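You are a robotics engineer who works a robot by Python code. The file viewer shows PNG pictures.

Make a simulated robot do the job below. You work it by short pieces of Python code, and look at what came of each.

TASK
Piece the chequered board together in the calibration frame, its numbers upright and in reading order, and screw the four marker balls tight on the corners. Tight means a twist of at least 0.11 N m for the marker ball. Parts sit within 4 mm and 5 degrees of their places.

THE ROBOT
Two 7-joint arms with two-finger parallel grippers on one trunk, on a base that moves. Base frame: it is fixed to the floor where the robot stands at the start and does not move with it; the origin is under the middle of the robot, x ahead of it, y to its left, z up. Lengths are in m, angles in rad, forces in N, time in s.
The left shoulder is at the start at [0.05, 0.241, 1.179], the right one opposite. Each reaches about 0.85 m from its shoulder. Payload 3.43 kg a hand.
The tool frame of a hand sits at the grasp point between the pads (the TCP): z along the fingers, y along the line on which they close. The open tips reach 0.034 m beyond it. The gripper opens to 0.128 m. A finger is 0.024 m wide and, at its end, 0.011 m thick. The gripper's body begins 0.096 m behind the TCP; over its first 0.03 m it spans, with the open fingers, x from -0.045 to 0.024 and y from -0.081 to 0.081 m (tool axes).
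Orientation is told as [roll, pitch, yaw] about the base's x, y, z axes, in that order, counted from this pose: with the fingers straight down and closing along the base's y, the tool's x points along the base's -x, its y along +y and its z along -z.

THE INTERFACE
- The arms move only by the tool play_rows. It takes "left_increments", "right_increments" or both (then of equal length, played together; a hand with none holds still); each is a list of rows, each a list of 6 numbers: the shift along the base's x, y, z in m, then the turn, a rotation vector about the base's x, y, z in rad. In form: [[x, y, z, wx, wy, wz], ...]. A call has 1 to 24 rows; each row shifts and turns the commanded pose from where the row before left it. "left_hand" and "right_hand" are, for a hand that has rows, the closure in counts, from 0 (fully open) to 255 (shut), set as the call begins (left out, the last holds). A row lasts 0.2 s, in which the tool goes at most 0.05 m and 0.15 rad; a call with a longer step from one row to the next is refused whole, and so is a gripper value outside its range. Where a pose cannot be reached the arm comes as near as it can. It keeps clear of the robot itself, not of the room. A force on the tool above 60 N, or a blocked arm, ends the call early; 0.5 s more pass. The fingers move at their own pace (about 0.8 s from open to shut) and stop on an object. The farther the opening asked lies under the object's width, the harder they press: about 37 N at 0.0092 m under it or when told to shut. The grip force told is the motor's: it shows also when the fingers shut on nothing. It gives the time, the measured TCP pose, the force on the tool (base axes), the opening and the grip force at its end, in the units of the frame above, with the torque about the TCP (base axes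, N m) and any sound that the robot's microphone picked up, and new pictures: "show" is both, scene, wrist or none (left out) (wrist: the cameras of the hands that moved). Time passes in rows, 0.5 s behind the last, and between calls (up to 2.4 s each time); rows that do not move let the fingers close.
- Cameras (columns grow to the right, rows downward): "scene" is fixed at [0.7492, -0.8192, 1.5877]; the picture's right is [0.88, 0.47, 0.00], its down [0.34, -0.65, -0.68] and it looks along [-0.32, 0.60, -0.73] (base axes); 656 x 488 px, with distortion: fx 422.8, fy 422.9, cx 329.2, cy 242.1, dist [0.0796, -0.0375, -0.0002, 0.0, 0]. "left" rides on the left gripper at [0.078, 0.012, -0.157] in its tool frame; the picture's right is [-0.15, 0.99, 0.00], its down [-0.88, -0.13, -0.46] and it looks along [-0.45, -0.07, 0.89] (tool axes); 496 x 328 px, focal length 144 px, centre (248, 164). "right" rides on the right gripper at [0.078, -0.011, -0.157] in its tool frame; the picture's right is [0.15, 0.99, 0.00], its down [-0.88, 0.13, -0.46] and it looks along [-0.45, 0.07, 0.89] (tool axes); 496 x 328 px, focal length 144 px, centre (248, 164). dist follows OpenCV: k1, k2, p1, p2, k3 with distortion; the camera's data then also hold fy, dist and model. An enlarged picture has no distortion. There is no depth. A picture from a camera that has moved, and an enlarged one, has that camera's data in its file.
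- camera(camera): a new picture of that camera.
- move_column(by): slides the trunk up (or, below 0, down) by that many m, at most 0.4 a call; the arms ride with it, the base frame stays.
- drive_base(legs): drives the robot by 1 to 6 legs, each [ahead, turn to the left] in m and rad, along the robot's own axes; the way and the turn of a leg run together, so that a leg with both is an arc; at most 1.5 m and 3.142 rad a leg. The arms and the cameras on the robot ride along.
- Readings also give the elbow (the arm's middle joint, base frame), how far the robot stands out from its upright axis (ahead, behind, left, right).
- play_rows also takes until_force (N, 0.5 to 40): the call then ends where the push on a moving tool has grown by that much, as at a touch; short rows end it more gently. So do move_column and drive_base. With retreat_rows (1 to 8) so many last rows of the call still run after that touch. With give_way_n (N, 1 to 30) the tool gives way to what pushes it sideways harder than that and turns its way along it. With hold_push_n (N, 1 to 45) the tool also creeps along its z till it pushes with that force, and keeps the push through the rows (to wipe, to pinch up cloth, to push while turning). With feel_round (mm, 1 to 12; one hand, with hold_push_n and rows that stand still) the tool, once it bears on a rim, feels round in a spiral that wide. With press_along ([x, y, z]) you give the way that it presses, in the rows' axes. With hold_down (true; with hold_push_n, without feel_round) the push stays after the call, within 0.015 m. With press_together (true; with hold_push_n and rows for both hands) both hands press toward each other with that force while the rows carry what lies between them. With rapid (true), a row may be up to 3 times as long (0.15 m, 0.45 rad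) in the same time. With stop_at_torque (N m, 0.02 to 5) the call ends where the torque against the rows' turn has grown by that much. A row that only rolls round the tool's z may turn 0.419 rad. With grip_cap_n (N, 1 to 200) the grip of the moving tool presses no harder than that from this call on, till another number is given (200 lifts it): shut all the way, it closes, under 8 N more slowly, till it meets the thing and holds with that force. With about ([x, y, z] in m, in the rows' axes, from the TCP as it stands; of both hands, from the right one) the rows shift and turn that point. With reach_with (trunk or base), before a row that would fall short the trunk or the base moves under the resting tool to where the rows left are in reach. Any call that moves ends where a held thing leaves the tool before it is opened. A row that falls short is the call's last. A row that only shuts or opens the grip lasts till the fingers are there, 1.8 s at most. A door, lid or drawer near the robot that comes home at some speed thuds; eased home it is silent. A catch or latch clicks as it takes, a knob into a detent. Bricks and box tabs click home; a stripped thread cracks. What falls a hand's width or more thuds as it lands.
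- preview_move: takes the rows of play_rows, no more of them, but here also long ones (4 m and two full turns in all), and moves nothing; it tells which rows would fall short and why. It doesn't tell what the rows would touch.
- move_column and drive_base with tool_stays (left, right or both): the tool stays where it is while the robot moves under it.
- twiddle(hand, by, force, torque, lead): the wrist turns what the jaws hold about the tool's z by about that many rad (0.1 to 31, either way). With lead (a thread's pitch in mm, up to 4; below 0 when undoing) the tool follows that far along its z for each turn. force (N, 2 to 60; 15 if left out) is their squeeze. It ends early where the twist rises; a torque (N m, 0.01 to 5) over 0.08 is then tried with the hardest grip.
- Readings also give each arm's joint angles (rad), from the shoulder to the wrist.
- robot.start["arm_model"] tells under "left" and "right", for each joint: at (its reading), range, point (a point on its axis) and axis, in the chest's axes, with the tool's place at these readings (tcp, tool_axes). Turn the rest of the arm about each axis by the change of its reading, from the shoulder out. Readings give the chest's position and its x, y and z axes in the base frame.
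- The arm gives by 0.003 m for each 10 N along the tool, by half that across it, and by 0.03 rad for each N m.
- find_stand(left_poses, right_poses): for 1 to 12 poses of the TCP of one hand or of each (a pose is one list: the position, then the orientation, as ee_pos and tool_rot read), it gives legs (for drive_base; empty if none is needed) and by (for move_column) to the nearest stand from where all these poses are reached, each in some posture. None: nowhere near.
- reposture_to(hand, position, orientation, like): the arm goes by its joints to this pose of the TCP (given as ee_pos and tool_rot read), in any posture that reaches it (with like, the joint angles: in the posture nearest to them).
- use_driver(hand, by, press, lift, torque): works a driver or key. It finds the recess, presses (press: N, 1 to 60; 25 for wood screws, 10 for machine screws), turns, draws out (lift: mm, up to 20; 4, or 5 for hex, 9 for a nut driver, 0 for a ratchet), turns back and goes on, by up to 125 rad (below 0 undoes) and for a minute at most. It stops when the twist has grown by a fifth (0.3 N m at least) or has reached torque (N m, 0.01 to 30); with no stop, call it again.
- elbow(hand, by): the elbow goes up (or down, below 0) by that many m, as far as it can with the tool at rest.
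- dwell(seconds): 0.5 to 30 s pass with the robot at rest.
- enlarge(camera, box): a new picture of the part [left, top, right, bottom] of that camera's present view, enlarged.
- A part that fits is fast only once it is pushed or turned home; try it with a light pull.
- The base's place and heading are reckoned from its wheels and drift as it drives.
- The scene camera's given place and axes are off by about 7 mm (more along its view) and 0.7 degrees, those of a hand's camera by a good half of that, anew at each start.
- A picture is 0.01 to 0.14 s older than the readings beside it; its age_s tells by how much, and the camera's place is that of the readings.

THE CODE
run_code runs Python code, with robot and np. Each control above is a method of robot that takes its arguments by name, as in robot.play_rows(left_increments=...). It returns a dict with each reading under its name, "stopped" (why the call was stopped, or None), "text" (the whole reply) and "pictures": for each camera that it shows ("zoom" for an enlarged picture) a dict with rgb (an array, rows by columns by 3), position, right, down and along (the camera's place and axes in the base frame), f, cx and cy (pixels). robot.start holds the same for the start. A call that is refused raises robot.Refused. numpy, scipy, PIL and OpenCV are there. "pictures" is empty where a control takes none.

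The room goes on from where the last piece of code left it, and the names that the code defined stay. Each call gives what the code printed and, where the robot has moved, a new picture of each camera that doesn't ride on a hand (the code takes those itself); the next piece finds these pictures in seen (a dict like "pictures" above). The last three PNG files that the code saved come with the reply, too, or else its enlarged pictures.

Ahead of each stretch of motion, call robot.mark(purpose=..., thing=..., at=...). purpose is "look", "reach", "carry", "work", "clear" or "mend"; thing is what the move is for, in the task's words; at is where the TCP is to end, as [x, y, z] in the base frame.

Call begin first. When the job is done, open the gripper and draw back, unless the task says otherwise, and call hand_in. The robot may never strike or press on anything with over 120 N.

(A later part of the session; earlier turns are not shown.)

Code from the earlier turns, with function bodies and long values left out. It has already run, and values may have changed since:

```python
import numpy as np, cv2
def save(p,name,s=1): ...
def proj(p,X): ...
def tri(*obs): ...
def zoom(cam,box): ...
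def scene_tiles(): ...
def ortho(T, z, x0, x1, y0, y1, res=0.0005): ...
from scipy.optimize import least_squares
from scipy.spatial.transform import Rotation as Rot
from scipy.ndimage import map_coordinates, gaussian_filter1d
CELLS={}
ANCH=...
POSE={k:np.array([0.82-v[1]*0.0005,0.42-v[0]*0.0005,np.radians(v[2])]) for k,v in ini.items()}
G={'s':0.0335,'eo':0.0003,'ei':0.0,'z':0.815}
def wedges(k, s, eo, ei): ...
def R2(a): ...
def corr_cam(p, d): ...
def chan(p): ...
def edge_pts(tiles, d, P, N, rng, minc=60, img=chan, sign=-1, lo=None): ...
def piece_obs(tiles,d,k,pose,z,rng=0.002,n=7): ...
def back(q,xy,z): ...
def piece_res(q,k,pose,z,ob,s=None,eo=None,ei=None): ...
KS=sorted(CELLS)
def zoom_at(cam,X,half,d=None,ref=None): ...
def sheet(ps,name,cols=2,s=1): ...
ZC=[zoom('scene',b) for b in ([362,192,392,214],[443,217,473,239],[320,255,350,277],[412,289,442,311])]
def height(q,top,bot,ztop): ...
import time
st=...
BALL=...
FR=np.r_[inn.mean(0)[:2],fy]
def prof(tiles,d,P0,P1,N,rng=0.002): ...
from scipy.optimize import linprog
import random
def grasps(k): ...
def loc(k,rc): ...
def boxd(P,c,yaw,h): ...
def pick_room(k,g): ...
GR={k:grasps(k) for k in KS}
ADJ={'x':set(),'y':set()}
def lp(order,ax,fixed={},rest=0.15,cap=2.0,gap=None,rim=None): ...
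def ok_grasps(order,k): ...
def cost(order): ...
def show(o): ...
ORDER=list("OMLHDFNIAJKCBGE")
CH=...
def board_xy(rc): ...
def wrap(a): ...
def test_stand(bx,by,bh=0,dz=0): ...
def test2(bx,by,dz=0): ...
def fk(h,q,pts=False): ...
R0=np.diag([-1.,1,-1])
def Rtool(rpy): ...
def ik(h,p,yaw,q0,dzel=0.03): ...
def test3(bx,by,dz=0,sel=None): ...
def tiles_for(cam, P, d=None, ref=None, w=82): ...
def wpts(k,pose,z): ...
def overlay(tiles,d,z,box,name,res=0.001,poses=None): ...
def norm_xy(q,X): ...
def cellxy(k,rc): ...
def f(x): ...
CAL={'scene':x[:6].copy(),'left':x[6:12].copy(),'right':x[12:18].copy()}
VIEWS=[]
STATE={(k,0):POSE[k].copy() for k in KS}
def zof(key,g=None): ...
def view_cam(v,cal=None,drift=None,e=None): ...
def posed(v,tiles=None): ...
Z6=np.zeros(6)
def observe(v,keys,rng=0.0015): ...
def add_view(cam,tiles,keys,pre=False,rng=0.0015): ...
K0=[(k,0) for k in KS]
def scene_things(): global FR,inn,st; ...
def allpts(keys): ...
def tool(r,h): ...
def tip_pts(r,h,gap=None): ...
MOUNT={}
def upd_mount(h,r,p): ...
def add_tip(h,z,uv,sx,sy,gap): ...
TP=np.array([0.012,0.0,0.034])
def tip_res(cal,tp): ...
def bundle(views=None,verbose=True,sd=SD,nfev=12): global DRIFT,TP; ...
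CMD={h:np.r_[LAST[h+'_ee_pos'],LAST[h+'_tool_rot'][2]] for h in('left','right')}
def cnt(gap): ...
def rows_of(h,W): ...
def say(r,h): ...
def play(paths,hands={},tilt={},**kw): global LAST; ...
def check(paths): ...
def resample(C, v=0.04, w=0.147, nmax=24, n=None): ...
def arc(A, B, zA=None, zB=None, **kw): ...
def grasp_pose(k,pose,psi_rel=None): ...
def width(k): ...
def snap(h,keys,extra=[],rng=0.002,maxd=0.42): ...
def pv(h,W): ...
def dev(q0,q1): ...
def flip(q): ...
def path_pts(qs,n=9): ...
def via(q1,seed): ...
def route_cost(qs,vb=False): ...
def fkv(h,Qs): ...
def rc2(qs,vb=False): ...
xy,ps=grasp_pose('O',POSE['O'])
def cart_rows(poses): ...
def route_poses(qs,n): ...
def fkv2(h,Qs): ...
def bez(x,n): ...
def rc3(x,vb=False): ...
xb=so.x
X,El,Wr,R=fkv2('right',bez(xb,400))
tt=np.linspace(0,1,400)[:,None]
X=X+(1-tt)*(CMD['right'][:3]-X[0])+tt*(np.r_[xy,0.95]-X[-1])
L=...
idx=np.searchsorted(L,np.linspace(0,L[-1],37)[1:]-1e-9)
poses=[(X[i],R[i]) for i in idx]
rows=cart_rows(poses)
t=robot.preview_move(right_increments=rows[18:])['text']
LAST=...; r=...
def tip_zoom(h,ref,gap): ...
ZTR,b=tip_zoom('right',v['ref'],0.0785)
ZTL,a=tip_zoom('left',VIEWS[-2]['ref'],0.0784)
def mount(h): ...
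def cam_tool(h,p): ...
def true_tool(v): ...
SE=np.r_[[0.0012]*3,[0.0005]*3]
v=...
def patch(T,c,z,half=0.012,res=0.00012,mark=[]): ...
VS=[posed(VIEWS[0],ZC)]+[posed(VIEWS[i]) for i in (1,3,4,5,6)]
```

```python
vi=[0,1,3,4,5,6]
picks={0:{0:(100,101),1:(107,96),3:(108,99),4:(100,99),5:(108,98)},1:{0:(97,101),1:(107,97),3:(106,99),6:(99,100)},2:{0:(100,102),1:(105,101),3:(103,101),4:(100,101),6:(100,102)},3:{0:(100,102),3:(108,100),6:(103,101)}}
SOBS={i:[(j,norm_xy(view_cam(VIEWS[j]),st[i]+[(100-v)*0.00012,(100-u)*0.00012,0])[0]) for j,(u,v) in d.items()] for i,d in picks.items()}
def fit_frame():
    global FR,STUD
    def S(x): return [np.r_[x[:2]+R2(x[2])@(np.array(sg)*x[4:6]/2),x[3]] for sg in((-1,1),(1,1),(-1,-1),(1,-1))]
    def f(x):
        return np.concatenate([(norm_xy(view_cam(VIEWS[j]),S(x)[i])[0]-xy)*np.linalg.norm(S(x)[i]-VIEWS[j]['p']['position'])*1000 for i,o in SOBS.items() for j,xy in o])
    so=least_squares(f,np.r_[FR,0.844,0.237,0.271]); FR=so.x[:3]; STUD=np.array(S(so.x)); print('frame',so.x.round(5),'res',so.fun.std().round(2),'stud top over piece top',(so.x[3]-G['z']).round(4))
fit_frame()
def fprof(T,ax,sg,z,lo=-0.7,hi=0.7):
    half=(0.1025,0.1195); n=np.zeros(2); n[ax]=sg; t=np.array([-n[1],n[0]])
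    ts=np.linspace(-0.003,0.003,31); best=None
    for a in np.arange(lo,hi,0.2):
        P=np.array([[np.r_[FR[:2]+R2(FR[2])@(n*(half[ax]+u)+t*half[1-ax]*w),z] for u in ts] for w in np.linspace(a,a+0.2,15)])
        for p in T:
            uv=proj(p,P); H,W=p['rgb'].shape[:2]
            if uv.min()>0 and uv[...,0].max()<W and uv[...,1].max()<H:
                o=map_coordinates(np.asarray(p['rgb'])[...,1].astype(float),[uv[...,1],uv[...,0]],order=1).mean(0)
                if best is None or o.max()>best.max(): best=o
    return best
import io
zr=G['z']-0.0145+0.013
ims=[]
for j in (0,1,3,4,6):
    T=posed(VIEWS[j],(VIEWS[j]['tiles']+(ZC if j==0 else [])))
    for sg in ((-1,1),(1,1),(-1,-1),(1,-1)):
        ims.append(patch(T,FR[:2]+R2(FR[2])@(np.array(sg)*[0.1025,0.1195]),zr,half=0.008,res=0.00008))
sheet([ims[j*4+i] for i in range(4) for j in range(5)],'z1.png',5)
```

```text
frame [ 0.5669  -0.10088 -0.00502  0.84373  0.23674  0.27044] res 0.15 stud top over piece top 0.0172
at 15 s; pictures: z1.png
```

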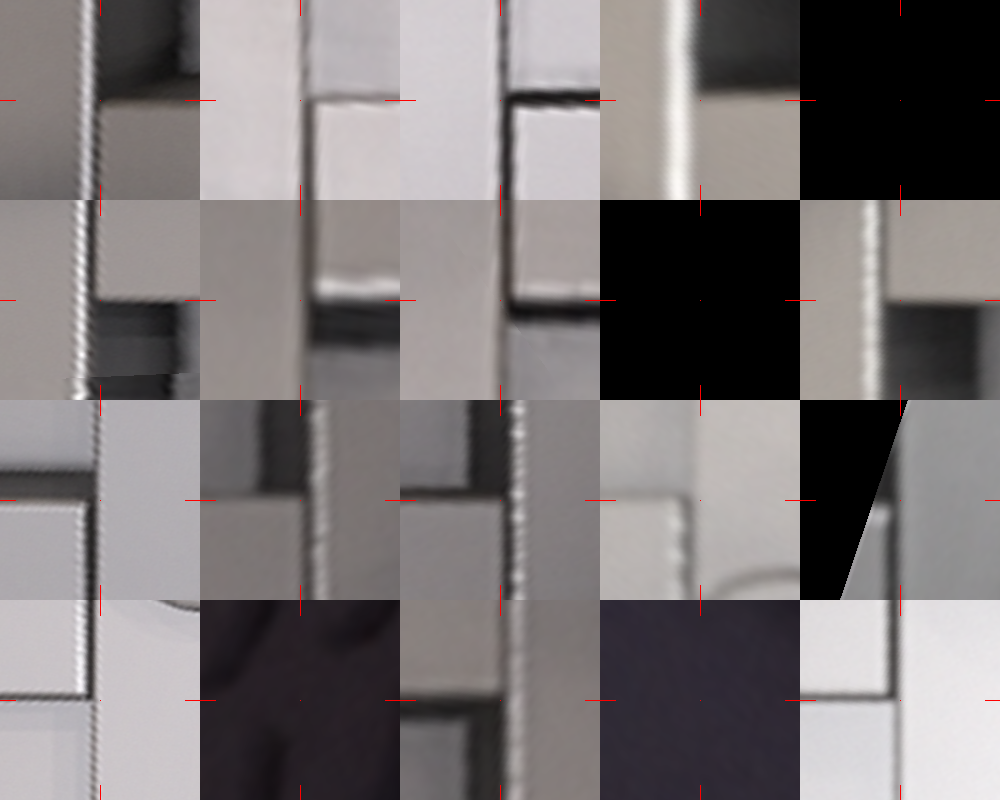

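```python
GAP=0.62; RIM=0.40; BONUS=0.7
def lp(order,ax,fixed={},rest=0.15,cap=2.0):
    ix={k:i for i,k in enumerate(order)}; n=len(order); A=[];b=[]
    def row(d,rhs):
        v=np.zeros(5*n)
        for j,w in d: v[j]+=w
        A.append(v); b.append(rhs)
    for a,c in ADJ[ax]:
        g=RIM if '#' in (a,c) else GAP
        if all(u=='#' or u in fixed for u in (a,c)): continue
        row(([(ix[a],-1)] if a!='#' else [])+([(ix[c],1)] if c!='#' else []),g-rest)
        late=max([u for u in (a,c) if u!='#'],key=lambda u:ix[u])
        row([(ix[u]+(n if u==late else 0),w) for u,w in((a,-1),(c,1)) if u!='#']+[(2*n+ix[late],1)],g+(BONUS if '#' in (a,c) else 0))
    xs=[0,0.4,0.6,0.8,1.0,1.3,1.6,2.0]; ys=[9,3,1.4,0.6,0.3,0.12,0.04,0]
    for i in range(n):
        for j in range(len(xs)-1):
            sl=(ys[j+1]-ys[j])/(xs[j+1]-xs[j]); row([(2*n+i,sl),(3*n+i,-1)],-(ys[j]-sl*xs[j]))
        row([(i,1),(4*n+i,-1)],0); row([(i,-1),(4*n+i,-1)],0)
    bd=[(fixed[k],fixed[k]) if k in fixed else (-2.0,2.0) for k in order]+[(-4,4)]*n+[(-1,cap)]*n+[(0,None)]*(2*n)
    so=linprog(np.r_[np.zeros(3*n),np.ones(n),np.full(n,0.01)],A_ub=np.array(A),b_ub=b,bounds=bd,method='highs')
    if so.x is None: return 1e3,None,None,None
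    return so.fun,dict(zip(order,so.x[:n])),dict(zip(order,so.x[n:2*n])),dict(zip(order,so.x[2*n:3*n]))
cache={}; print(round(cost(ORDER),2)); t0=time.time()
for seed in range(8):
    random.seed(seed); o=ORDER[:] if seed<2 else ['O']+random.sample([k for k in KS if k!='O'],14); c=cost(o); best=(c,o)
    for it in range(1500):
        o2=o[:]; e=o2.pop(random.randrange(1,15)); o2.insert(random.randrange(1,15),e); c2=cost(o2)
        if c2<c or random.random()<np.exp((c-c2)/(0.25*(1-it/1500)+0.01)): o,c=o2,c2
        if c<best[0]: best=(c,o)
    print(round(best[0],2),''.join(best[1]),[k for k in best[1] if ok_grasps(best[1],k)[0][0]],round(time.time()-t0))
    if time.time()-t0>45: break
show(ORDER)
```

```text
3.56
3.31 OMLHNDFIJCBKGEA ['F', 'I', 'J', 'E', 'A'] 4
3.31 OCMNLHDFIJBKGEA ['F', 'I', 'J', 'E', 'A'] 7
3.31 OMNLHDFCIBJKGEA ['F', 'I', 'J', 'E', 'A'] 11
3.52 OCMNLHBDFAIJGEK ['F', 'I', 'J', 'E', 'K'] 16
3.9 OMNCIBJKGEALFDH ['J', 'F', 'D', 'H'] 20
3.31 OCMBLHDFNIJKGEA ['F', 'I', 'J', 'E', 'A'] 24
3.31 OCMLHNDFIJKBGEA ['F', 'I', 'J', 'E', 'A'] 27
3.31 OMNLHCBDFIJKGEA ['F', 'I', 'J', 'E', 'A'] 30
OMLHDFNIAJKCBGE 3.56
   O p(-0.00 -0.00) q(4.00 -4.00) m(2.00 2.00) [(0, 2, 'y', 2), (0, 0, 'x', 1), (0, 1, 'x', 1)]
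   M p(-0.25 -0.00) q(4.00 -4.00) m(2.00 2.00) [(0, 2, 'y', 2), (1, 0, 'x', 1), (1, 1, 'x', 1)]
   L p(-0.00 -0.47) q(4.00 4.00) m(2.00 2.00) [(0, 0, 'x', 2), (1, 1, 'y', 1)]
   H p(-0.25 -0.00) q(4.00 0.01) m(2.00 1.09) [(0, 0, 'x', 3), (0, 2, 'y', 2), (1, 3, 'y', 1)]
   D p(-0.72 -0.00) q(4.00 -4.00) m(2.00 2.00) [(0, 1, 'y', 1), (1, 0, 'x', 2)]
   F p(-0.72 0.25) q(4.00 -4.00) m(2.00 2.00) [(1, 1, 'x', 2), (1, 2, 'y', 2), (1, 3, 'y', 1)]
   N p(-0.25 0.47) q(4.00 -4.00) m(2.00 2.00) [(0, 0, 'x', 2), (0, 1, 'x', 1), (1, 3, 'y', 2)]
   I p(-0.72 -0.00) q(4.00 -4.00) m(2.00 2.00) [(1, 2, 'y', 2), (1, 0, 'x', 1), (1, 1, 'x', 1)]
   A p(0.25 0.25) q(-0.12 -4.00) m(1.22 2.00) [(0, 3, 'y', 3), (0, 2, 'x', 1), (1, 1, 'x', 2)]
   J p(-0.25 0.47) q(4.00 -4.00) m(2.00 2.00) [(1, 0, 'x', 2)]
   K p(-0.25 -0.00) q(4.00 -0.01) m(2.00 1.09) [(0, 0, 'x', 3), (1, 2, 'y', 1), (1, 1, 'y', 1)]
   C p(0.25 -0.25) q(-4.00 4.00) m(2.00 2.00) [(0, 1, 'x', 2), (0, 2, 'y', 2), (0, 3, 'y', 1)]
   B p(0.25 -0.25) q(-4.00 -0.00) m(2.00 0.87) [(0, 1, 'x', 2), (0, 0, 'x', 1), (1, 3, 'y', 2)]
   G p(-0.00 -0.25) q(-0.00 4.00) m(0.87 2.00) [(0, 3, 'y', 3), (1, 1, 'x', 1), (1, 0, 'x', 1)]
   E p(-0.00 -0.00) q(-0.23 -0.00) m(1.10 0.87) [(1, 2, 'y', 2), (1, 1, 'x', 2), (1, 0, 'x', 1)]
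at 15 s; pictures: none, as the robot has not moved
```

```python
TH=0.0145
def rpy_of(R): return Rot.from_matrix(R@R0.T).as_euler('xyz')
def offs(v,h):
    t,R=true_tool(v); a=rpy_of(R); d=np.r_[t-CMD[h][:3],wrap(a[2]-CMD[h][3])]
    tl=Rot.from_matrix(R@Rtool([0,0,a[2]]).T).as_rotvec()[:2]
    return d,tl
d,tl=offs(VIEWS[-1],'right'); print('true-cmd',(d*1000).round(2),'tilt',(tl*1000).round(1))
def line(A,B,fr): return np.array(A)+np.array(fr)[:,None]*(np.array(B)-np.array(A))
DEPTH={k:0.0055 for k in KS}; DEPTH.update(O=0.008,M=0.008,F=0.0048,I=0.0048,J=0.0048,E=0.0048)
def pick_pose(k):
    xy,ps=grasp_pose(k,POSE[k]); return np.r_[xy,G['z']+0.034-DEPTH[k],ps]
B=pick_pose('O')-d
robot.mark(purpose="reach",thing="board piece 20",at=B[:3].round(4).tolist())
W=line(CMD['right'],B,[0.2,0.5,0.75,0.92,1.0])
if check({'right':W}): r=play({'right':W})
v=snap('right',K0,maxd=0.35); bundle(); d,tl=offs(v,'right'); print('true-cmd',(d*1000).round(2),'tilt',(tl*1000).round(1),'to goal',((CMD['right']+d-pick_pose('O'))*1000).round(2))
save(zoom('right',[190,100,310,180]),'z1.png',2); save(zoom('scene',[340,280,420,340]),'z2.png')
```

```text
true-cmd [ 1.64 -0.61  1.14  3.15] tilt [ 0.6 -0.2]
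right t 16.8 pos [0.5983, -0.3137, 0.8605] rot [0.013, 0.003, 2.735] err mm [ 0.9 -0.5  9.1] yaw -0.0003 F [-1.0, 1.1, 16.4] T [-0.63, 0.4, -0.02] gap 0.0784 0.1 stop None
  >> ["right joints allow a turn about the tool's z of: [1.745, -4.189]"]
rms 0.47 n 2986 {'s': 0.034, 'eo': 0.00018, 'ei': 0.00017, 'z': 0.82648, 'dz': 0.006} sig z 0.00058 drift [ 0.0022 -0.0002 -0.0004] TP [0.0117 0.0007 0.034 ]
  scene [15.4  3.3 10.8  1.  -4.5  3.9] +- [0.1 0.6 0.6 0.8 0.5 0.8]
  left [-1.   3.4  3.  -1.1  1.7  3.3] +- [0.8 0.8 0.8 0.2 0.2 0.6]
  right [ 5.5 -6.5 -5.3  1.8 -0.9  7. ] +- [0.7 0.7 0.7 0.2 0.2 0.6]
  e left [-0.15 -1.38 -0.88  0.3  -0.06 -0.07] 578
  e right [ 1.1  -0.95 -0.48  0.2   0.16 -0.91] 443
  e left [-0.75 -0.56  0.95 -0.26  0.22  0.91] 119
  e right [ 0.1  -1.15 -0.09 -0.16 -0.4  -0.17] 263
  e right [ 1.11 -0.61  0.26  0.05  0.25  0.02] 218
true-cmd [ 1.44 -1.09  9.09 -2.49] tilt [-10.6   1.7] to goal [-0.2  -0.4   7.97 -5.56]
at 17 s; pictures: scene, z1.png, z2.png
```

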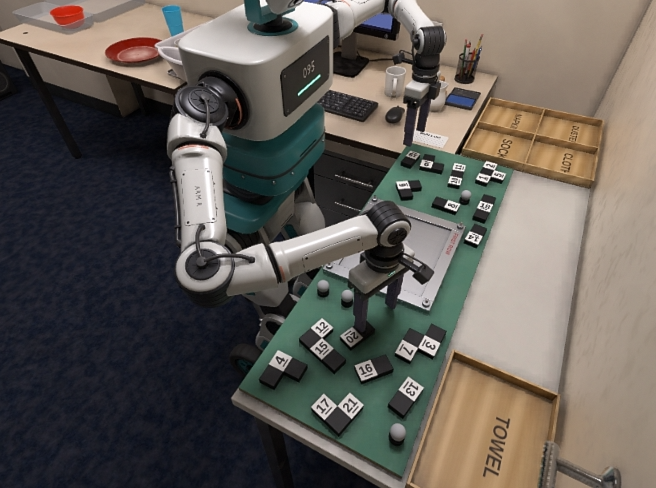

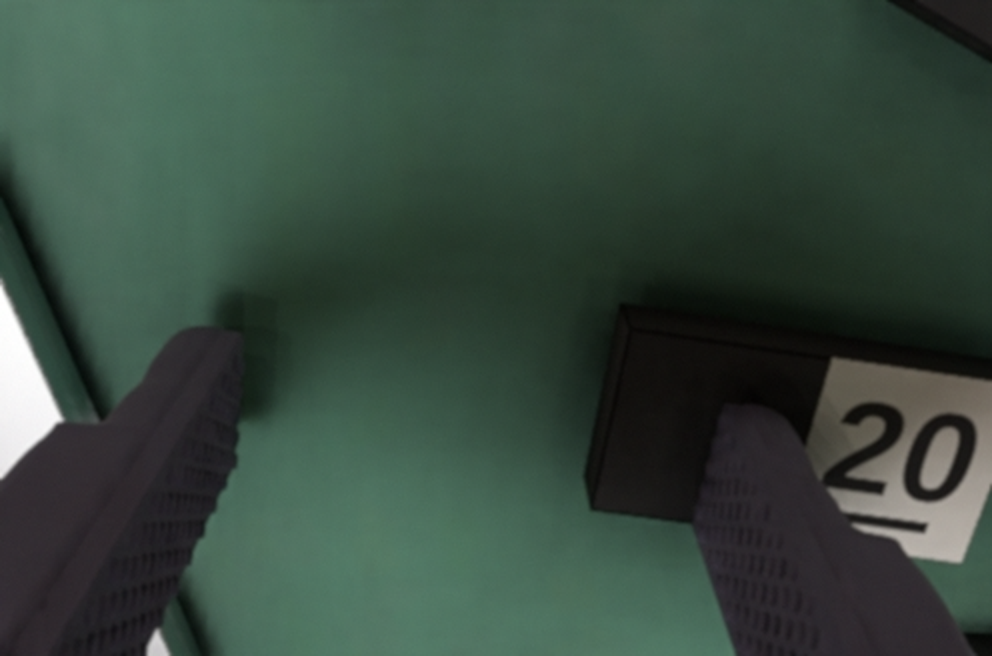

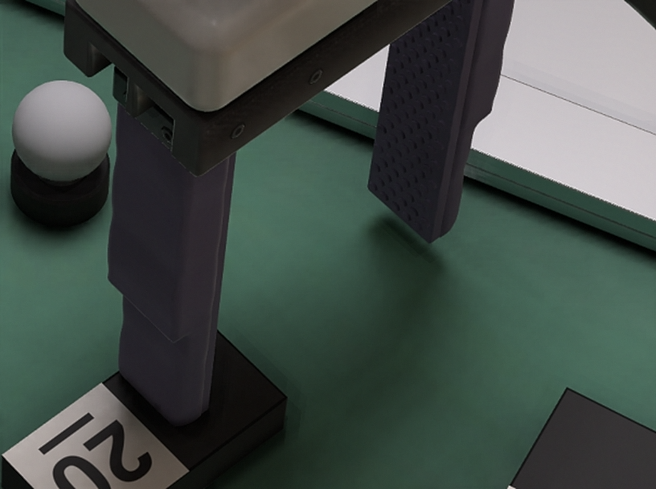

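```python
def scene_now():
    T=scene_tiles(); return posed(VIEWS[0],T),T
Tp,T1=scene_now()
overlay(Tp,Z6,G['z'],(0.40,0.78,-0.62,0.38),'z1.png')
print({k:len(piece_obs(Tp,Z6,k,POSE[k],G['z'],0.0015)[0]) for k in KS})
overlay(posed(VIEWS[-1]),Z6,G['z'],(0.45,0.75,-0.52,-0.22),'z2.png',0.0004)
print({k:len(o[0]) for k,o in VIEWS[-1]['obs'].items()},{k:len(o[0]) for k,o in VIEWS[-2]['obs'].items()}); print(LAST['text'])
```

```text
{'A': 84, 'B': 56, 'C': 28, 'D': 28, 'E': 28, 'F': 28, 'G': 56, 'H': 56, 'I': 28, 'J': 28, 'K': 28, 'L': 28, 'M': 28, 'N': 56, 'O': 0}
{('B', 0): 56, ('C', 0): 28, ('H', 0): 37, ('I', 0): 15, ('M', 0): 28, ('N', 0): 54} {('B', 0): 56, ('C', 0): 28, ('H', 0): 39, ('I', 0): 28, ('M', 0): 28, ('N', 0): 56, ('O', 0): 28}
time_s: 16.8
left_ee_pos: [0.4684, 0.2699, 0.9294]
left_tool_rot: [-0.005, -0.004, -0.094]
left_ft_force: [-0.1, 0.2, -0.2]
left_wrist_torque: [-0.05, -0.01, 0.05]
left_finger_gap: 0.0784
left_finger_force: 0.0
left_joint angles: [1.702, 1.45, -1.763, 2.347, -1.602, 1.511, -2.342]
left_elbow: [0.2659, 0.4916, 1.1849]
right_ee_pos: [0.5983, -0.3137, 0.8605]
right_tool_rot: [0.013, 0.003, 2.735]
right_ft_force: [-1.0, 1.1, 16.4]
right_wrist_torque: [-0.63, 0.4, -0.02]
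right_finger_gap: 0.0784
right_finger_force: 0.1
right_joint angles: [1.04, 0.911, -1.164, 1.859, -1.887, 1.646, 1.283]
right_elbow: [0.3931, -0.5296, 1.0845]
right joints allow a turn about the tool's z of: [1.745, -4.189]
trunk travel left (down, up): [-0.35, 0.051]
robot x, y, heading: [0.1677, -0.0554, 0.003]
stands out: [0.534, 0.28, 0.61, 0.544]
chest position: [0.159, -0.0544, 1.1798]
chest axes: [[1.0, 0.0032, 0.001], [-0.0032, 1.0, -0.0009], [-0.001, 0.0009, 1.0]]
at 17 s; pictures: z1.png, z2.png
```

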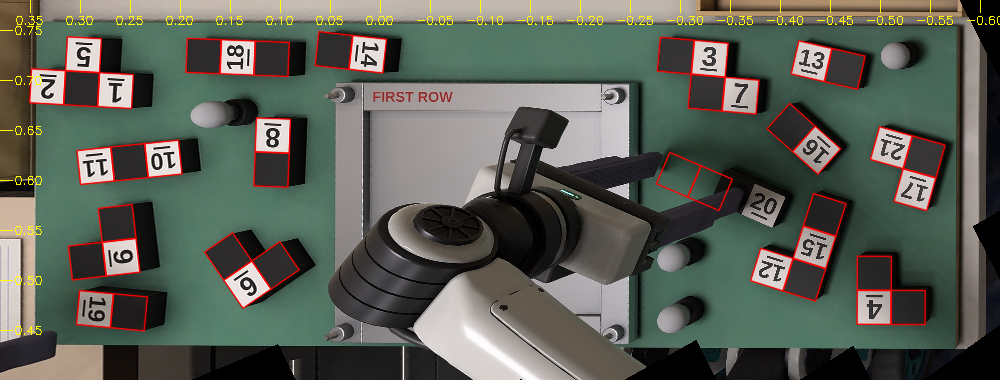

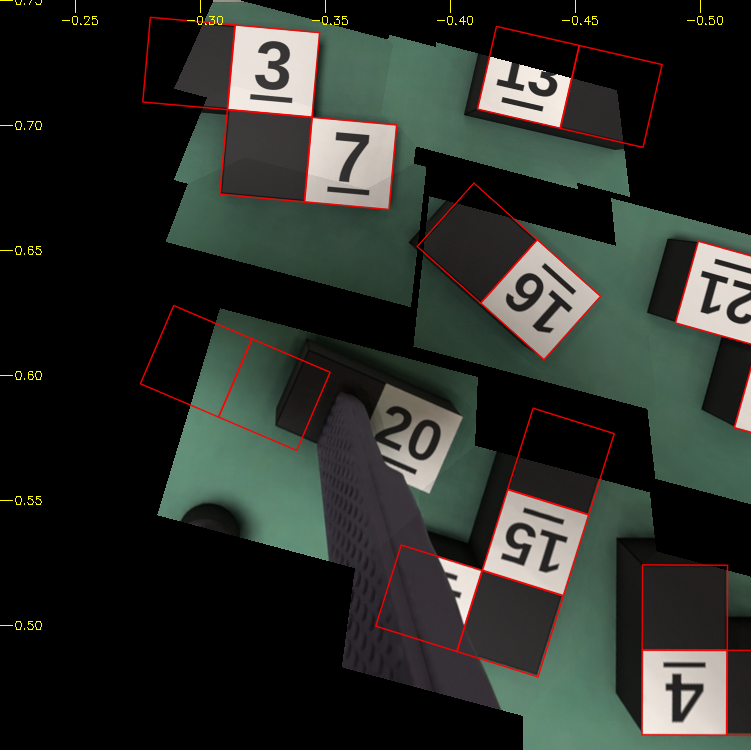

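```python
NOLD=[0]
def retire(k):
    NOLD[0]-=1; old=(k,NOLD[0]); STATE[old]=STATE[(k,0)].copy()
    for v in VIEWS:
        if (k,0) in v['obs']: v['obs'][old]=v['obs'].pop((k,0))
        v['keys']=[old if u==(k,0) else u for u in v['keys']]
def fit_flat(k,pose,Ts,z,rngs=(0.003,0.0012)):
    pose=np.array(pose,float)
    for rng in rngs:
        obs=[(T[0],piece_obs(T,Z6,k,pose,z,rng,n=9)) for T in Ts]
        if sum(len(o[0]) for q,o in obs)<10: return pose,0,np.inf
        so=least_squares(lambda x:np.concatenate([piece_res(q,k,x,z,o)/1e-4 for q,o in obs]+[(x-pose)/[0.02,0.02,0.2]]),pose,loss='cauchy',x_scale=0.001); pose=so.x
    return pose,len(so.fun)-3,np.median(np.abs(so.fun))*0.1
retire('O'); VIEWS[-1]['keys']=[u for u in VIEWS[-1]['keys'] if u[0]!='O']
p,n,e=fit_flat('O',[0.575,-0.384,np.radians(-22.3)],[Tp,posed(VIEWS[-1])],G['z']); print(p,np.degrees(p[2]),n,e)
STATE[('O',0)]=p; POSE['O']=p; print(pick_room('O',GR['O'][2]))
TIPZ=0.0345
def pick_pose(k):
    xy,ps=grasp_pose(k,POSE[k]); return np.r_[xy,G['z']+TIPZ-DEPTH[k],ps]
OFF={'right':np.array([0.0016,-0.0006,0.0011,0.003]),'left':offs(VIEWS[5],'left')[0]}; print(OFF)
B=pick_pose('O')-OFF['right']+[0,0,0.016,0]
W=arc(CMD['right'],B,zA=0.90,zB=0.885,v=0.022); print(W.round(4))
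robot.mark(purpose="mend",thing="board piece 20",at=B[:3].round(4).tolist())
if check({'right':W}): r=play({'right':W})
v=snap('right',K0,maxd=0.35); bundle(verbose=False); d,tl=offs(v,'right'); print('true-cmd',(d*1000).round(2),'tilt',(tl*1000).round(1),'to goal',((CMD['right']+d-pick_pose('O'))*1000).round(2),{k:len(o[0]) for k,o in v['obs'].items()},(v['e']*1000).round(2))
save(zoom('right',[190,100,310,180]),'z1.png',2)
```

```text
[ 0.57476529 -0.38296048 -0.41155767] -23.58051739904816 55 0.0346908309996688
{}
{'right': array([ 0.0016, -0.0006,  0.0011,  0.003 ]), 'left': array([ 1.19253232e-03, -3.58880615e-04, -5.25865276e-04,  7.31466071e-05])}
[[ 0.5971 -0.314   0.8607  2.7352]
 [ 0.5946 -0.3218  0.8771  2.734 ]
 [ 0.5893 -0.338   0.8842  2.7315]
 [ 0.5837 -0.3553  0.881   2.7288]
 [ 0.5805 -0.3651  0.8731  2.7273]
 [ 0.58   -0.3668  0.8679  2.727 ]]
right t 18.6 pos [0.5799, -0.3681, 0.8689] rot [-0.005, 0.0, 2.724] err mm [-0.1 -1.3  1. ] yaw -0.003 F [-0.6, -0.2, 0.3] T [-0.01, 0.0, -0.04] gap 0.0785 0.0 stop None
  >> ["right joints allow a turn about the tool's z of: [1.745, -4.189]"]
true-cmd [ 1.22 -0.94  1.13 -2.58] tilt [ 2.7 -1.6] to goal [-1.05  0.36 16.04 -8.26] {('B', 0): 56, ('C', 0): 28, ('H', 0): 35, ('I', 0): 16, ('M', 0): 28, ('N', 0): 56, ('O', 0): 12} [ 0.35  1.98  0.58  0.11 -0.3  -0.32]
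at 19 s; pictures: scene, z1.png
```

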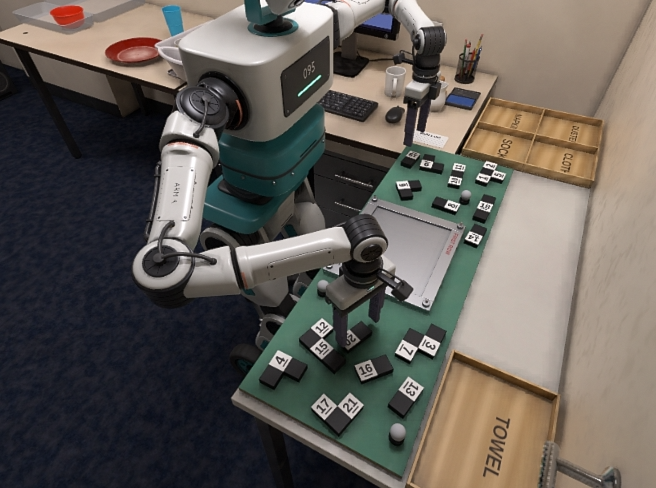

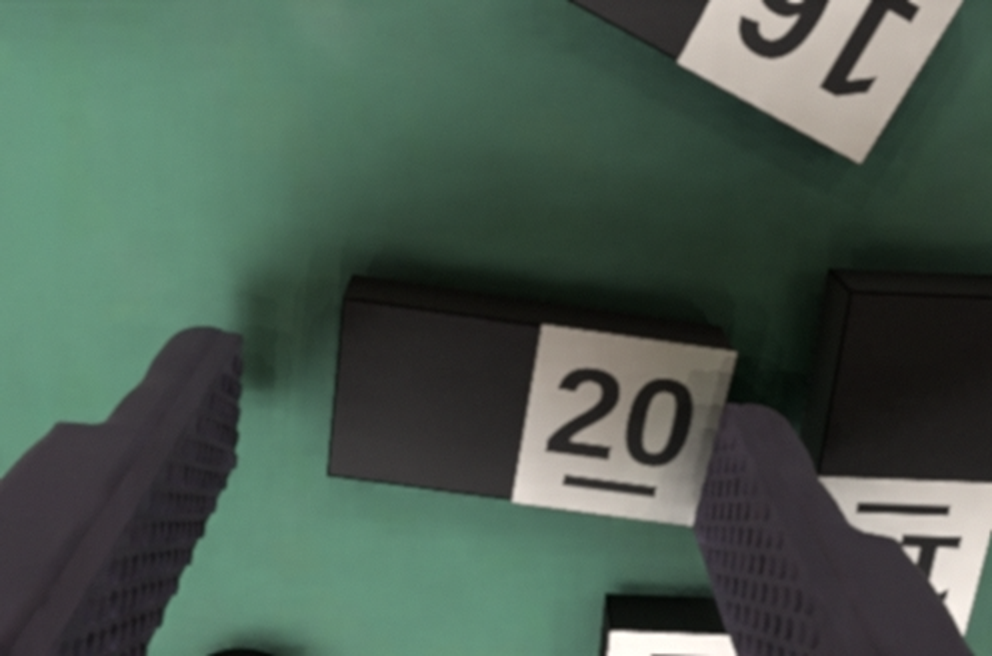

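```python
Tv=posed(VIEWS[-1]); Tp,T1=scene_now()
overlay(Tv,Z6,G['z'],(0.52,0.64,-0.46,-0.30),'z1.png',0.0002)
p,n,e=fit_flat('O',POSE['O']+np.r_[R2(POSE['O'][2])@[0,-0.006],0],[Tv,Tp],G['z']); print(POSE['O'],p,np.degrees(p[2]),n,e)
overlay(Tv,Z6,G['z'],(0.52,0.64,-0.46,-0.30),'z2.png',0.0002,poses={'O':p,'H':POSE['H']})
overlay(posed(VIEWS[-2]),Z6,G['z'],(0.52,0.64,-0.46,-0.30),'z3.png',0.0002,poses={'O':p,'H':POSE['H']})
```

```text
[ 0.57547608 -0.38367857 -0.40887922] [ 0.5722128  -0.39118304 -0.40869137] -23.41629052541797 50 0.03558404958811656
at 19 s; pictures: z1.png, z2.png, z3.png
```

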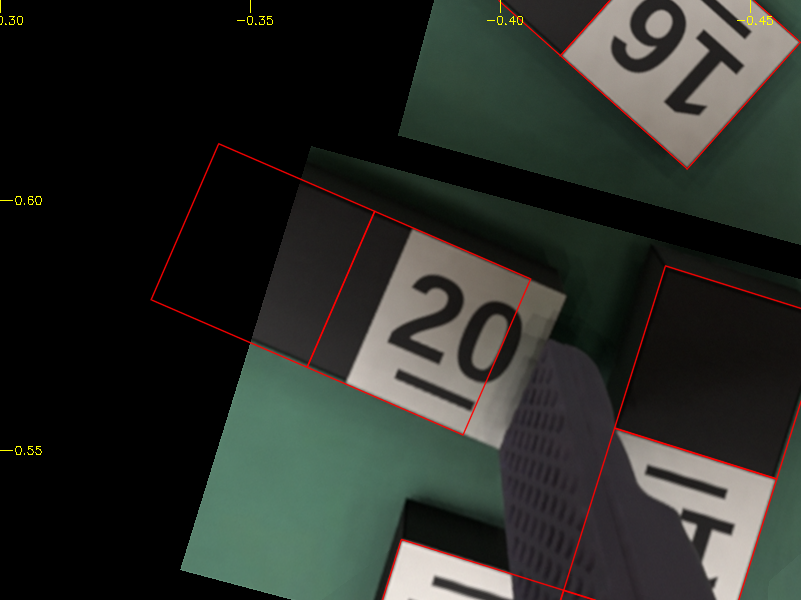

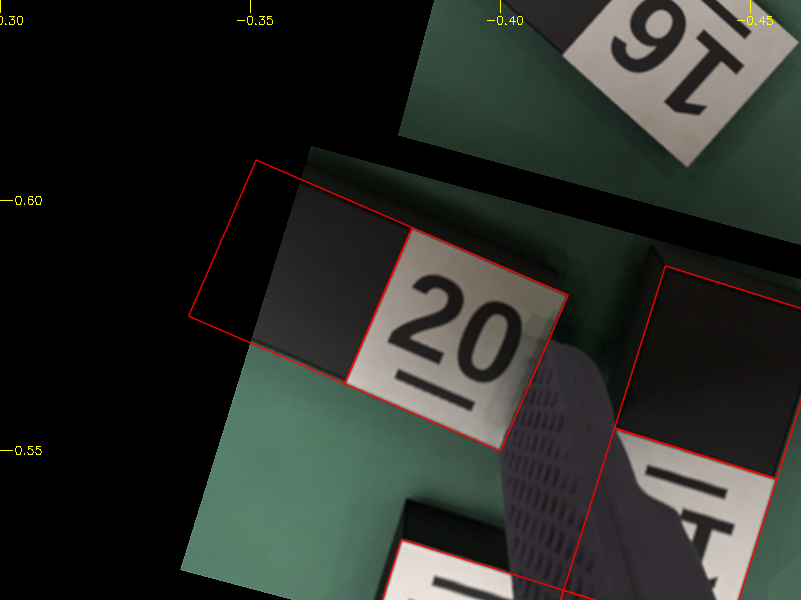

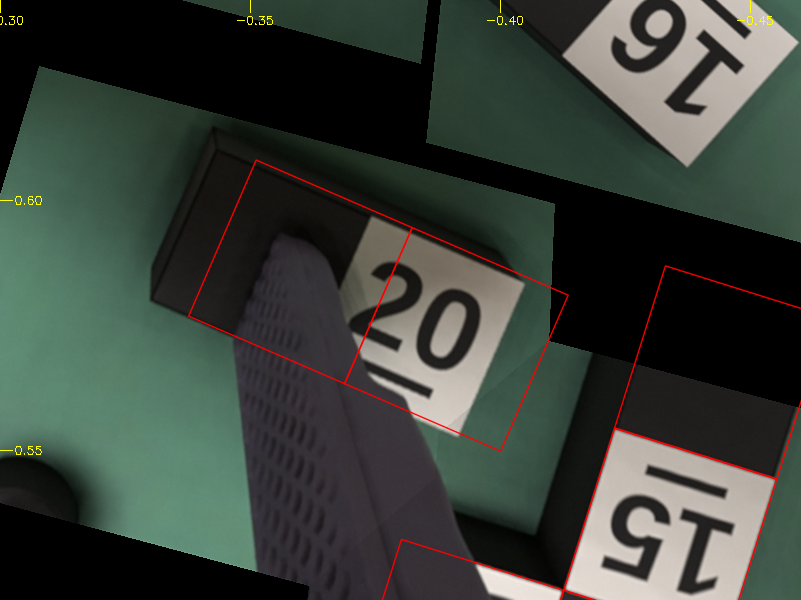

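```python
retire('O'); VIEWS[-1]['obs']={k:o for k,o in VIEWS[-1]['obs'].items() if k[0]!='O'}; VIEWS[-1]['keys']=[u for u in VIEWS[-1]['keys'] if u[0]!='O']+[('O',0)]
STATE[('O',0)]=p; POSE['O']=p; observe(VIEWS[-1],VIEWS[-1]['keys']); print(pick_room('O',GR['O'][2]))
d,tl=offs(VIEWS[-1],'right')
B=pick_pose('O')-d; B[:2]+=R2(p[2])@[0,0.001]
W=np.array([np.r_[B[:2],CMD['right'][2]-0.003,B[3]],B+[0,0,0.006,0],B+[0,0,0.002,0],B])
robot.mark(purpose="reach",thing="board piece 20",at=B[:3].round(4).tolist())
r=play({'right':W},tilt={'right':-tl},until_force=5)
v=snap('right',K0,maxd=0.35); bundle(verbose=False); d,tl=offs(v,'right'); print('true-cmd',(d*1000).round(2),'tilt',(tl*1000).round(1),'to goal',((CMD['right']+d-pick_pose('O'))*1000).round(2),{k:len(o[0]) for k,o in v['obs'].items()},(v['e']*1000).round(2))
save(zoom('right',[190,100,310,180]),'z1.png',2)
```

```text
{'H': np.float64(0.4)}
right t 20.0 pos [0.5785, -0.3752, 0.8514] rot [-0.001, -0.001, 2.734] err mm [ 0.3 -1.5 -0.4] yaw -0.0015 F [1.0, 0.2, -1.4] T [0.03, 0.0, -0.01] gap 0.0785 0.1 stop None
  >> ["right joints allow a turn about the tool's z of: [2.094, -4.189]"]
true-cmd [ 1.04 -1.    1.13 -2.42] tilt [ 2.  -1.2] to goal [ 0.25  0.78 -0.08 -0.13] {('B', 0): 56, ('C', 0): 28, ('H', 0): 38, ('I', 0): 13, ('M', 0): 28, ('N', 0): 56, ('O', 0): 28} [ 0.29  0.91  0.28  0.37 -0.25 -0.18]
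at 20 s; pictures: scene, z1.png
```

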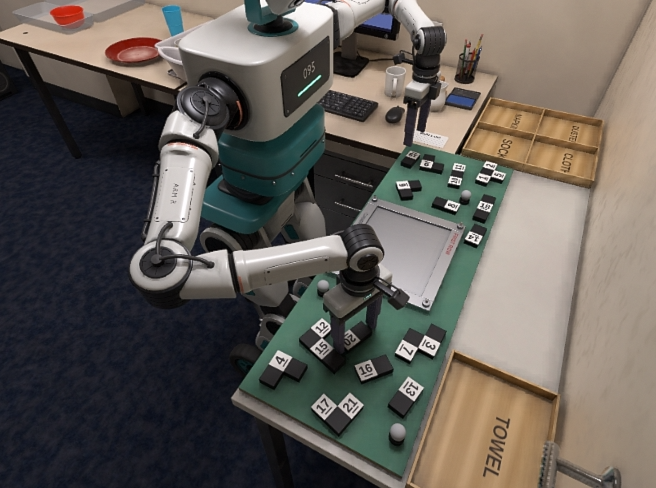

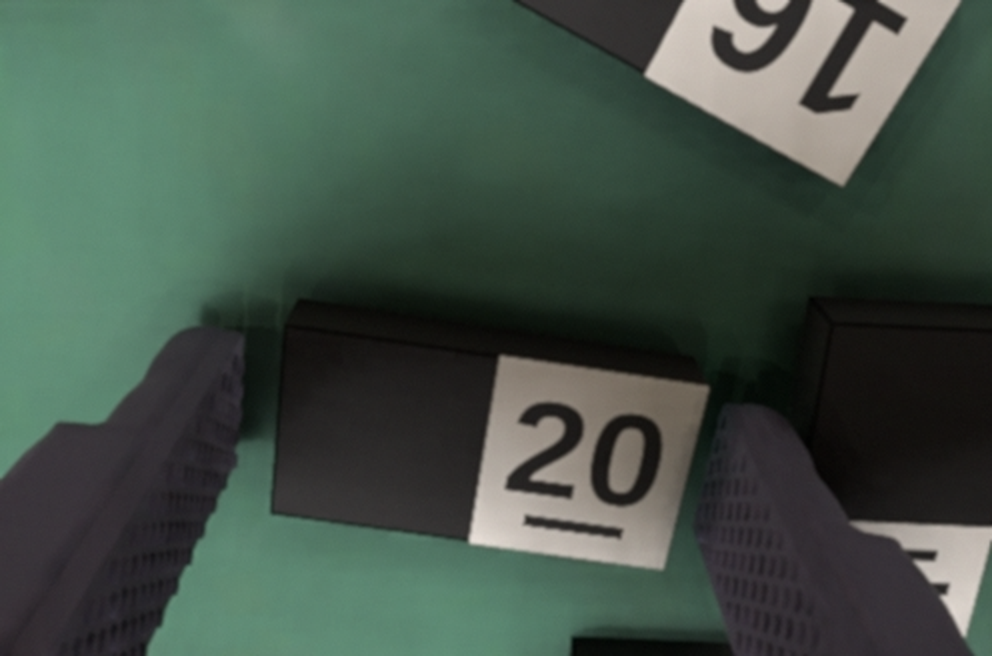

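```python
CUR={k:(k,0) for k in KS}; PLACED=[]; BALLS_ON_MAT=set('abcd')
def cell_centres(k,pose): return np.array([pose[:2]+R2(pose[2])@loc(k,rc) for rc in CELLS[k]])
def clearance(W,k=None,rel=None,gap=0.08,skip=(),mg=0.004):
    # lowest vertical gap between fingers / held piece and the things on the table, along the path
    W=np.array(W); t=np.linspace(0,len(W)-1,len(W)*4); D=np.array([np.interp(t,np.arange(len(W)),W[:,i]) for i in range(4)]).T; out={}
    fp=np.array([[a,sg*(gap/2+b)] for a in(-.012,0,.012) for b in(0,.012) for sg in(1,-1)])
    if k: pp=np.array([loc(k,rc)+[a,b] for rc in CELLS[k] for a in(-.017,0,.017) for b in(-.017,0,.017)])@R2(rel[2]).T+rel[:2]
    for w in D:
        for P,z in [(fp,w[2]-TIPZ)]+([(pp,w[2]+rel[3]-TH)] if k else []):
            P=P@R2(w[3]).T+w[:2]
            ob=[(b,np.linalg.norm(P-BALL[b][:2],axis=1).min()-0.0135-0.008,BALL[b][2]+0.0135) for b in BALLS_ON_MAT]
            ob+=[('stud%d'%i,np.linalg.norm(P-s[:2],axis=1).min()-0.003,s[2]) for i,s in enumerate(STUD)]+[('boss%d'%i,np.linalg.norm(P-s[:2],axis=1).min()-0.008,s[2]-0.0093) for i,s in enumerate(STUD)]
            for j in KS:
                if j!=k and j not in skip and np.linalg.norm(STATE[CUR[j]][:2]-w[:2])<0.22:
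                    ps_=STATE[CUR[j]]; ob.append((j,min(boxd(P,c,ps_[2],np.array([.017,.017])).min() for c in cell_centres(j,ps_)),zof(CUR[j])))
            for nm,dist,top in ob:
                if dist<mg: out[nm]=min(out.get(nm,1),z-top)
    return {a:round(b*1000,1) for a,b in out.items() if b<0.012}
def place_pose(k,dx=0,dy=0):
    return np.r_[board_xy(ANCH[k])+R2(FR[2])@[dx*1e-3,dy*1e-3],FR[2]]
def tool_for(pose,ztop,rel,psi_near):
    psi=pose[2]-rel[2]; psi=psi_near+wrap(psi-psi_near)
    return np.r_[pose[:2]-R2(psi)@rel[:2],ztop-rel[3],psi]
def rel_at_pick(k,tt):
    # tt: true tool x,y,z,yaw ; the jaws centre the piece and square it
    g=GR[k][CH[k][0]]; ry=-np.radians(CH[k][1]); c=R2(-tt[3])@(grasp_pose(k,POSE[k])[0]-tt[:2])
    return np.r_[np.array([c[0],0])-R2(ry)@loc(k,g['ctr']),ry,G['z']-tt[2]]
def carry_path(A,B,zc,v=0.04,up=0.02):
    # straight up first, over at height zc, straight down last
    A=np.array(A,float); B=np.array(B,float); t=np.linspace(0,1,300); u=np.clip((t-0.08)/0.86,0,1); s=u*u*(3-2*u)
    C=A+s[:,None]*(B-A); e=lambda x:1-(1-np.clip(x,0,1))**2
    C[:,2]=np.where(t<0.5,A[2]+(zc-A[2])*e(t/0.35),B[2]+(zc-B[2])*e((1-t)/0.35))
    return C
REL={}; h='right'; k='O'
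REL[k]=rel_at_pick(k,CMD[h]+d); print(REL[k])
ZF=lambda: G['z']+G['dz']
B=tool_for(place_pose(k,2.5,0),ZF()+TH+0.002,REL[k],np.radians(CH[k][1]))-d
W=np.vstack([CMD[h],CMD[h],resample(carry_path(CMD[h],B,0.915),v=0.035,nmax=22)]); print(len(W),B,clearance(W+d,k,REL[k],width(k)))
robot.mark(purpose="carry",thing="board piece 20",at=B[:3].round(4).tolist())
if check({h:W}): r=play({h:W},{h:cnt(width(k)-0.006)})
save(zoom('right',[170,90,330,196]),'z1.png',2); save(zoom('scene',[315,205,415,280]),'z2.png')
```

```text
[-7.72023992e-05  1.69989234e-02 -3.14159265e+00 -2.64200883e-02]
15 [ 0.48337196 -0.08246675  0.87433655  3.1389974 ] {}
right t 23.6 pos [0.4828, -0.0829, 0.8744] rot [-0.005, -0.001, 3.137] err mm [-0.6 -0.4  0.1] yaw -0.002 F [0.2, -0.1, -1.0] T [0.0, -0.03, 0.02] gap 0.0664 18.8 stop None
  >> ["right joints allow a turn about the tool's z of: [1.396, -4.712]"]
at 24 s; pictures: scene, z1.png, z2.png
```

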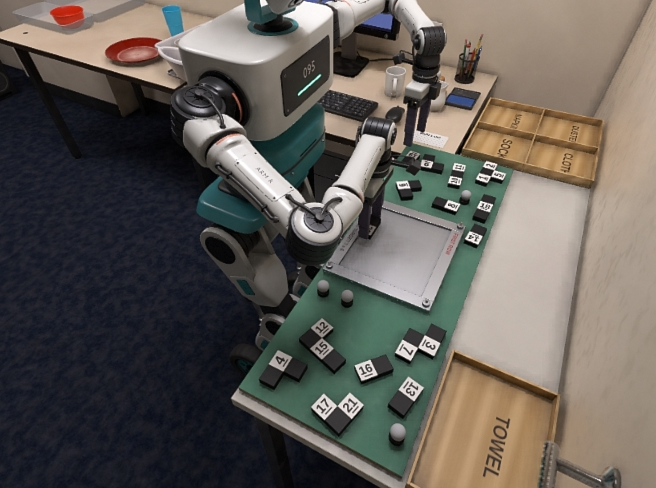

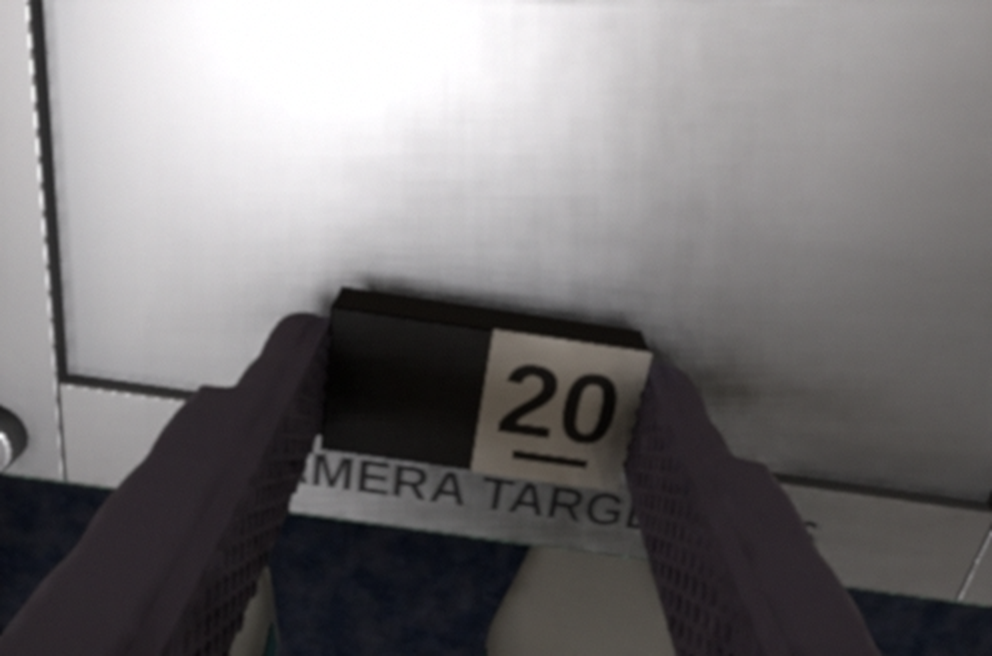

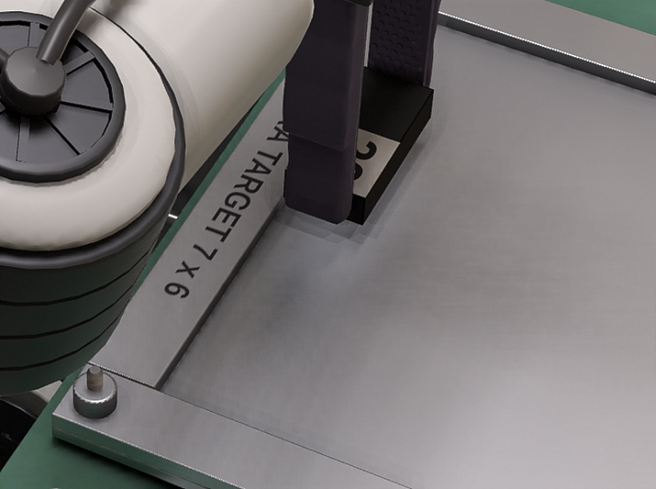

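```python
EB=0.00035
def model_edges(k,n=7):
    # points, outward normals, kind (0 white top, 1 black top outline, 2 bottom outline) in the piece frame (top at z=0)
    s=G['s']; out=[]
    for (r,c) in CELLS[k]:
        ctr=loc(k,(r,c)); white=(r+c)%2==0
        for dr,dc in [(-1,0),(1,0),(0,-1),(0,1)]:
            nn=np.array([-dr,-dc],float); t=np.array([-nn[1],nn[0]]); outer=(r+dr,c+dc) not in CELLS[k]
            for a in np.linspace(-0.4,0.4,n):
                if white: out.append((np.r_[ctr+nn*(s/2-G['eo'])+t*a*s,0],np.r_[nn,0],0))
                if outer and not white: out.append((np.r_[ctr+nn*(s/2-EB)+t*a*s,0],np.r_[nn,0],1))
    return np.array([o[0] for o in out]),np.array([o[1] for o in out]),np.array([o[2] for o in out])
def occluded(P,cam,tl_,gap):
    t,R=tl_; a=(P-t)@R; b=(cam-t)@R; u=np.linspace(0.002,0.25,120)[None,:,None]
    D=b-a; D/=np.linalg.norm(D,axis=1)[:,None]; S=a[:,None,:]+u*D[:,None,:]; up=0.036-S[...,2]
    fing=(up>0)&(up<0.13)&(np.abs(S[...,0])<0.0135+0.03*up)&(np.abs(S[...,1])>gap/2-0.0018)&(np.abs(S[...,1])<gap/2+0.015+0.12*up)
    body=(up>0.128)&(up<0.16)&(S[...,0]>-0.047)&(S[...,0]<0.026)&(np.abs(S[...,1])<0.083)
    return (fing|body).any(1)
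def P6(x): return Rot.from_rotvec([x[4],x[5],0]).as_matrix()@Rot.from_rotvec([0,0,x[2]]).as_matrix(),np.array([x[0],x[1],x[3]])
def fit6(k,x0,Ts,sig,occ=None,rngs=(0.003,0.0012),kinds=(0,1),dbg=None):
    Pm,Nm,kind=model_edges(k,9); x=np.array(x0,float)
    for rng in rngs:
        R,t=P6(x); P=Pm@R.T+t; N=Nm@R.T; obs=[]
        for T in Ts:
            q=T[0]; vis=np.ones(len(P),bool) if occ is None else ~occluded(P,q['position'],*occ)
            for kd,sg,mc in ((0,-1,35),(1,1,45)):
                if kd not in kinds: continue
                m=vis&(kind==kd)
                if kd==1: m&=((q['position']-P)*N).sum(1)<-0.003
                if not m.any(): continue
                o=edge_pts(T,Z6,P[m],N[m],rng,mc,sign=sg); ok=~np.isnan(o[:,0]); ii=np.where(m)[0][ok]
                D=q['along'][None]+o[ok,:1]*q['right'][None]+o[ok,1:]*q['down'][None]; obs.append((q['position'],D,ii,kd))
        def rs(x):
            R,t=P6(x); out=[]
            for o,D,ii,kd in obs:
                o_=(o-t)@R; D_=D@R; L=o_+D_*(-o_[2]/D_[:,2])[:,None]; out.append(((L-Pm[ii])*Nm[ii]).sum(1))
            return out
        def f(x):
            r=np.concatenate(rs(x))/1.2e-4; return np.r_[np.sign(r)*np.sqrt(np.log1p(r*r)),(x-x0)/sig]
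        so=least_squares(f,x,x_scale=0.001); x=so.x
    sd=np.sqrt(np.diag(np.linalg.inv(so.jac.T@so.jac)))
    info=[(kd,len(ii),round(float(np.median(r))*1000,2),round(float(np.median(np.abs(r)))*1000,2)) for (o,D,ii,kd),r in zip(obs,rs(x)) if len(ii)]
    return x,sd,info
def map_keys(excl=None): return [CUR[j] for j in KS if j!=excl and CUR[j] is not None]
def fit_view(v,rngs=(0.002,0.001)):
    # pose of one hand view against the fixed map
    for rng in rngs:
        observe(v,v['keys'],rng)
        def f(e):
            q=view_cam(v,e=e); r=np.concatenate([piece_res(q,k[0],STATE[k],zof(k),ob)/(0.0005*np.linalg.norm(np.r_[STATE[k][:2],G['z']]-q['position'])) for k,ob in v['obs'].items()]+[np.zeros(0)])
            return np.r_[np.sign(r)*np.sqrt(np.log1p(r*r)),e/SE]
        so=least_squares(f,v['e'],x_scale=0.001); v['e']=so.x
    return so
def scene_at(P):
    T,_=tiles_for('scene',P,ref=robot.start['pictures']['scene'],d=CAL['scene'],w=108); return posed(VIEWS[0],T),T
def frame_off(k,pose):
    # offset of the piece's middle from its nominal place in the frame's axes (mm, mm, deg)
    c=np.mean([loc(k,rc) for rc in CELLS[k]],0); n=place_pose(k)
    dd=R2(-FR[2])@(pose[:2]+R2(pose[2])@c-n[:2]-R2(n[2])@c); return np.r_[dd*1000,np.degrees(wrap(pose[2]-FR[2]))].round(2)
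def held_now(h,k,tt,R=None):
    rel=REL[k]; return np.r_[tt[:2]+R2(tt[3])@rel[:2],wrap(tt[3]+rel[2]),tt[2]+rel[3]]
def measure_held(h,k,pic=True):
    guess=held_now(h,k,CMD[h]+OFF[h]); ex=[np.r_[guess[:2]+R2(guess[2])@p[:2],guess[3]] for p in model_edges(k,3)[0]]
    v=snap(h,map_keys(k),ex,maxd=0.40); so=fit_view(v); d,tl=offs(v,h); OFF[h]=d; tt=CMD[h]+d; tR=true_tool(v)
    g=held_now(h,k,tt); x0=np.r_[g,tl]; Ts,_=scene_at(ex); Tv=posed(v); occ=(tR,LAST[h+'_finger_gap'])
    sig=np.array([0.002,0.002,0.02,0.0006,0.008,0.008])
    xh,sdh,ih=fit6(k,x0,[Tv],sig,occ); x,sd,info=fit6(k,xh,[Tv,Ts],sig,occ,rngs=(0.0012,))
    print(' view pts',sum(len(o[0]) for o in v['obs'].values()),'e',(v['e']*1000).round(1),'true-cmd',(d*1000).round(2),'tilt',(tl*1000).round(1))
    for nm,u,i in (('guess',x0,''),('hand ',xh,ih),('both ',x,info)): print(' ',nm,'off',frame_off(k,u[:3]),'above seat %.2f'%((u[3]-ZF())*1000),'tilt',(u[4:]*1000).round(1),i)
    print('  sd',(sd*1000).round(2),'grip depth %.2f'%((x[3]-tt[2]+TIPZ)*1000))
    REL[k]=np.r_[R2(-tt[3])@(x[:2]-tt[:2]),wrap(x[2]-tt[3]),x[3]-tt[2]]
    if pic:
        c=np.mean(cell_centres(k,x[:3]),0); overlay(Tv,Z6,x[3],(c[0]-0.07,c[0]+0.07,c[1]-0.09,c[1]+0.09),'z1.png',0.00025,poses={k:x[:3]})
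    return x,v
x,v=measure_held('right','O'); print(LAST['right_elbow'])
```

```text
view pts 49 e [ 0.4 -0.7  0.1  1.   0.5  1.3] true-cmd [ 1.64 -0.31  0.72 -1.59] tilt [5.3 0. ]
  guess off [3.09 0.7  0.05] above seat 16.09 tilt [5.3 0. ] 
  hand  off [ 3.15  1.06 -0.09] above seat 16.11 tilt [ 1.5 -0.8] [(0, 25, 0.01, 0.03), (1, 9, -0.01, 0.01)]
  both  off [ 3.06  1.06 -0.09] above seat 16.04 tilt [-1.1 -1.8] [(0, 25, 0.05, 0.05), (1, 9, -0.01, 0.02), (0, 14, -0.23, 0.23)]
  sd [0.05 0.04 2.34 0.09 3.54 4.98] grip depth 8.04
[0.4948, -0.3869, 1.0902]
at 24 s; pictures: z1.png
```

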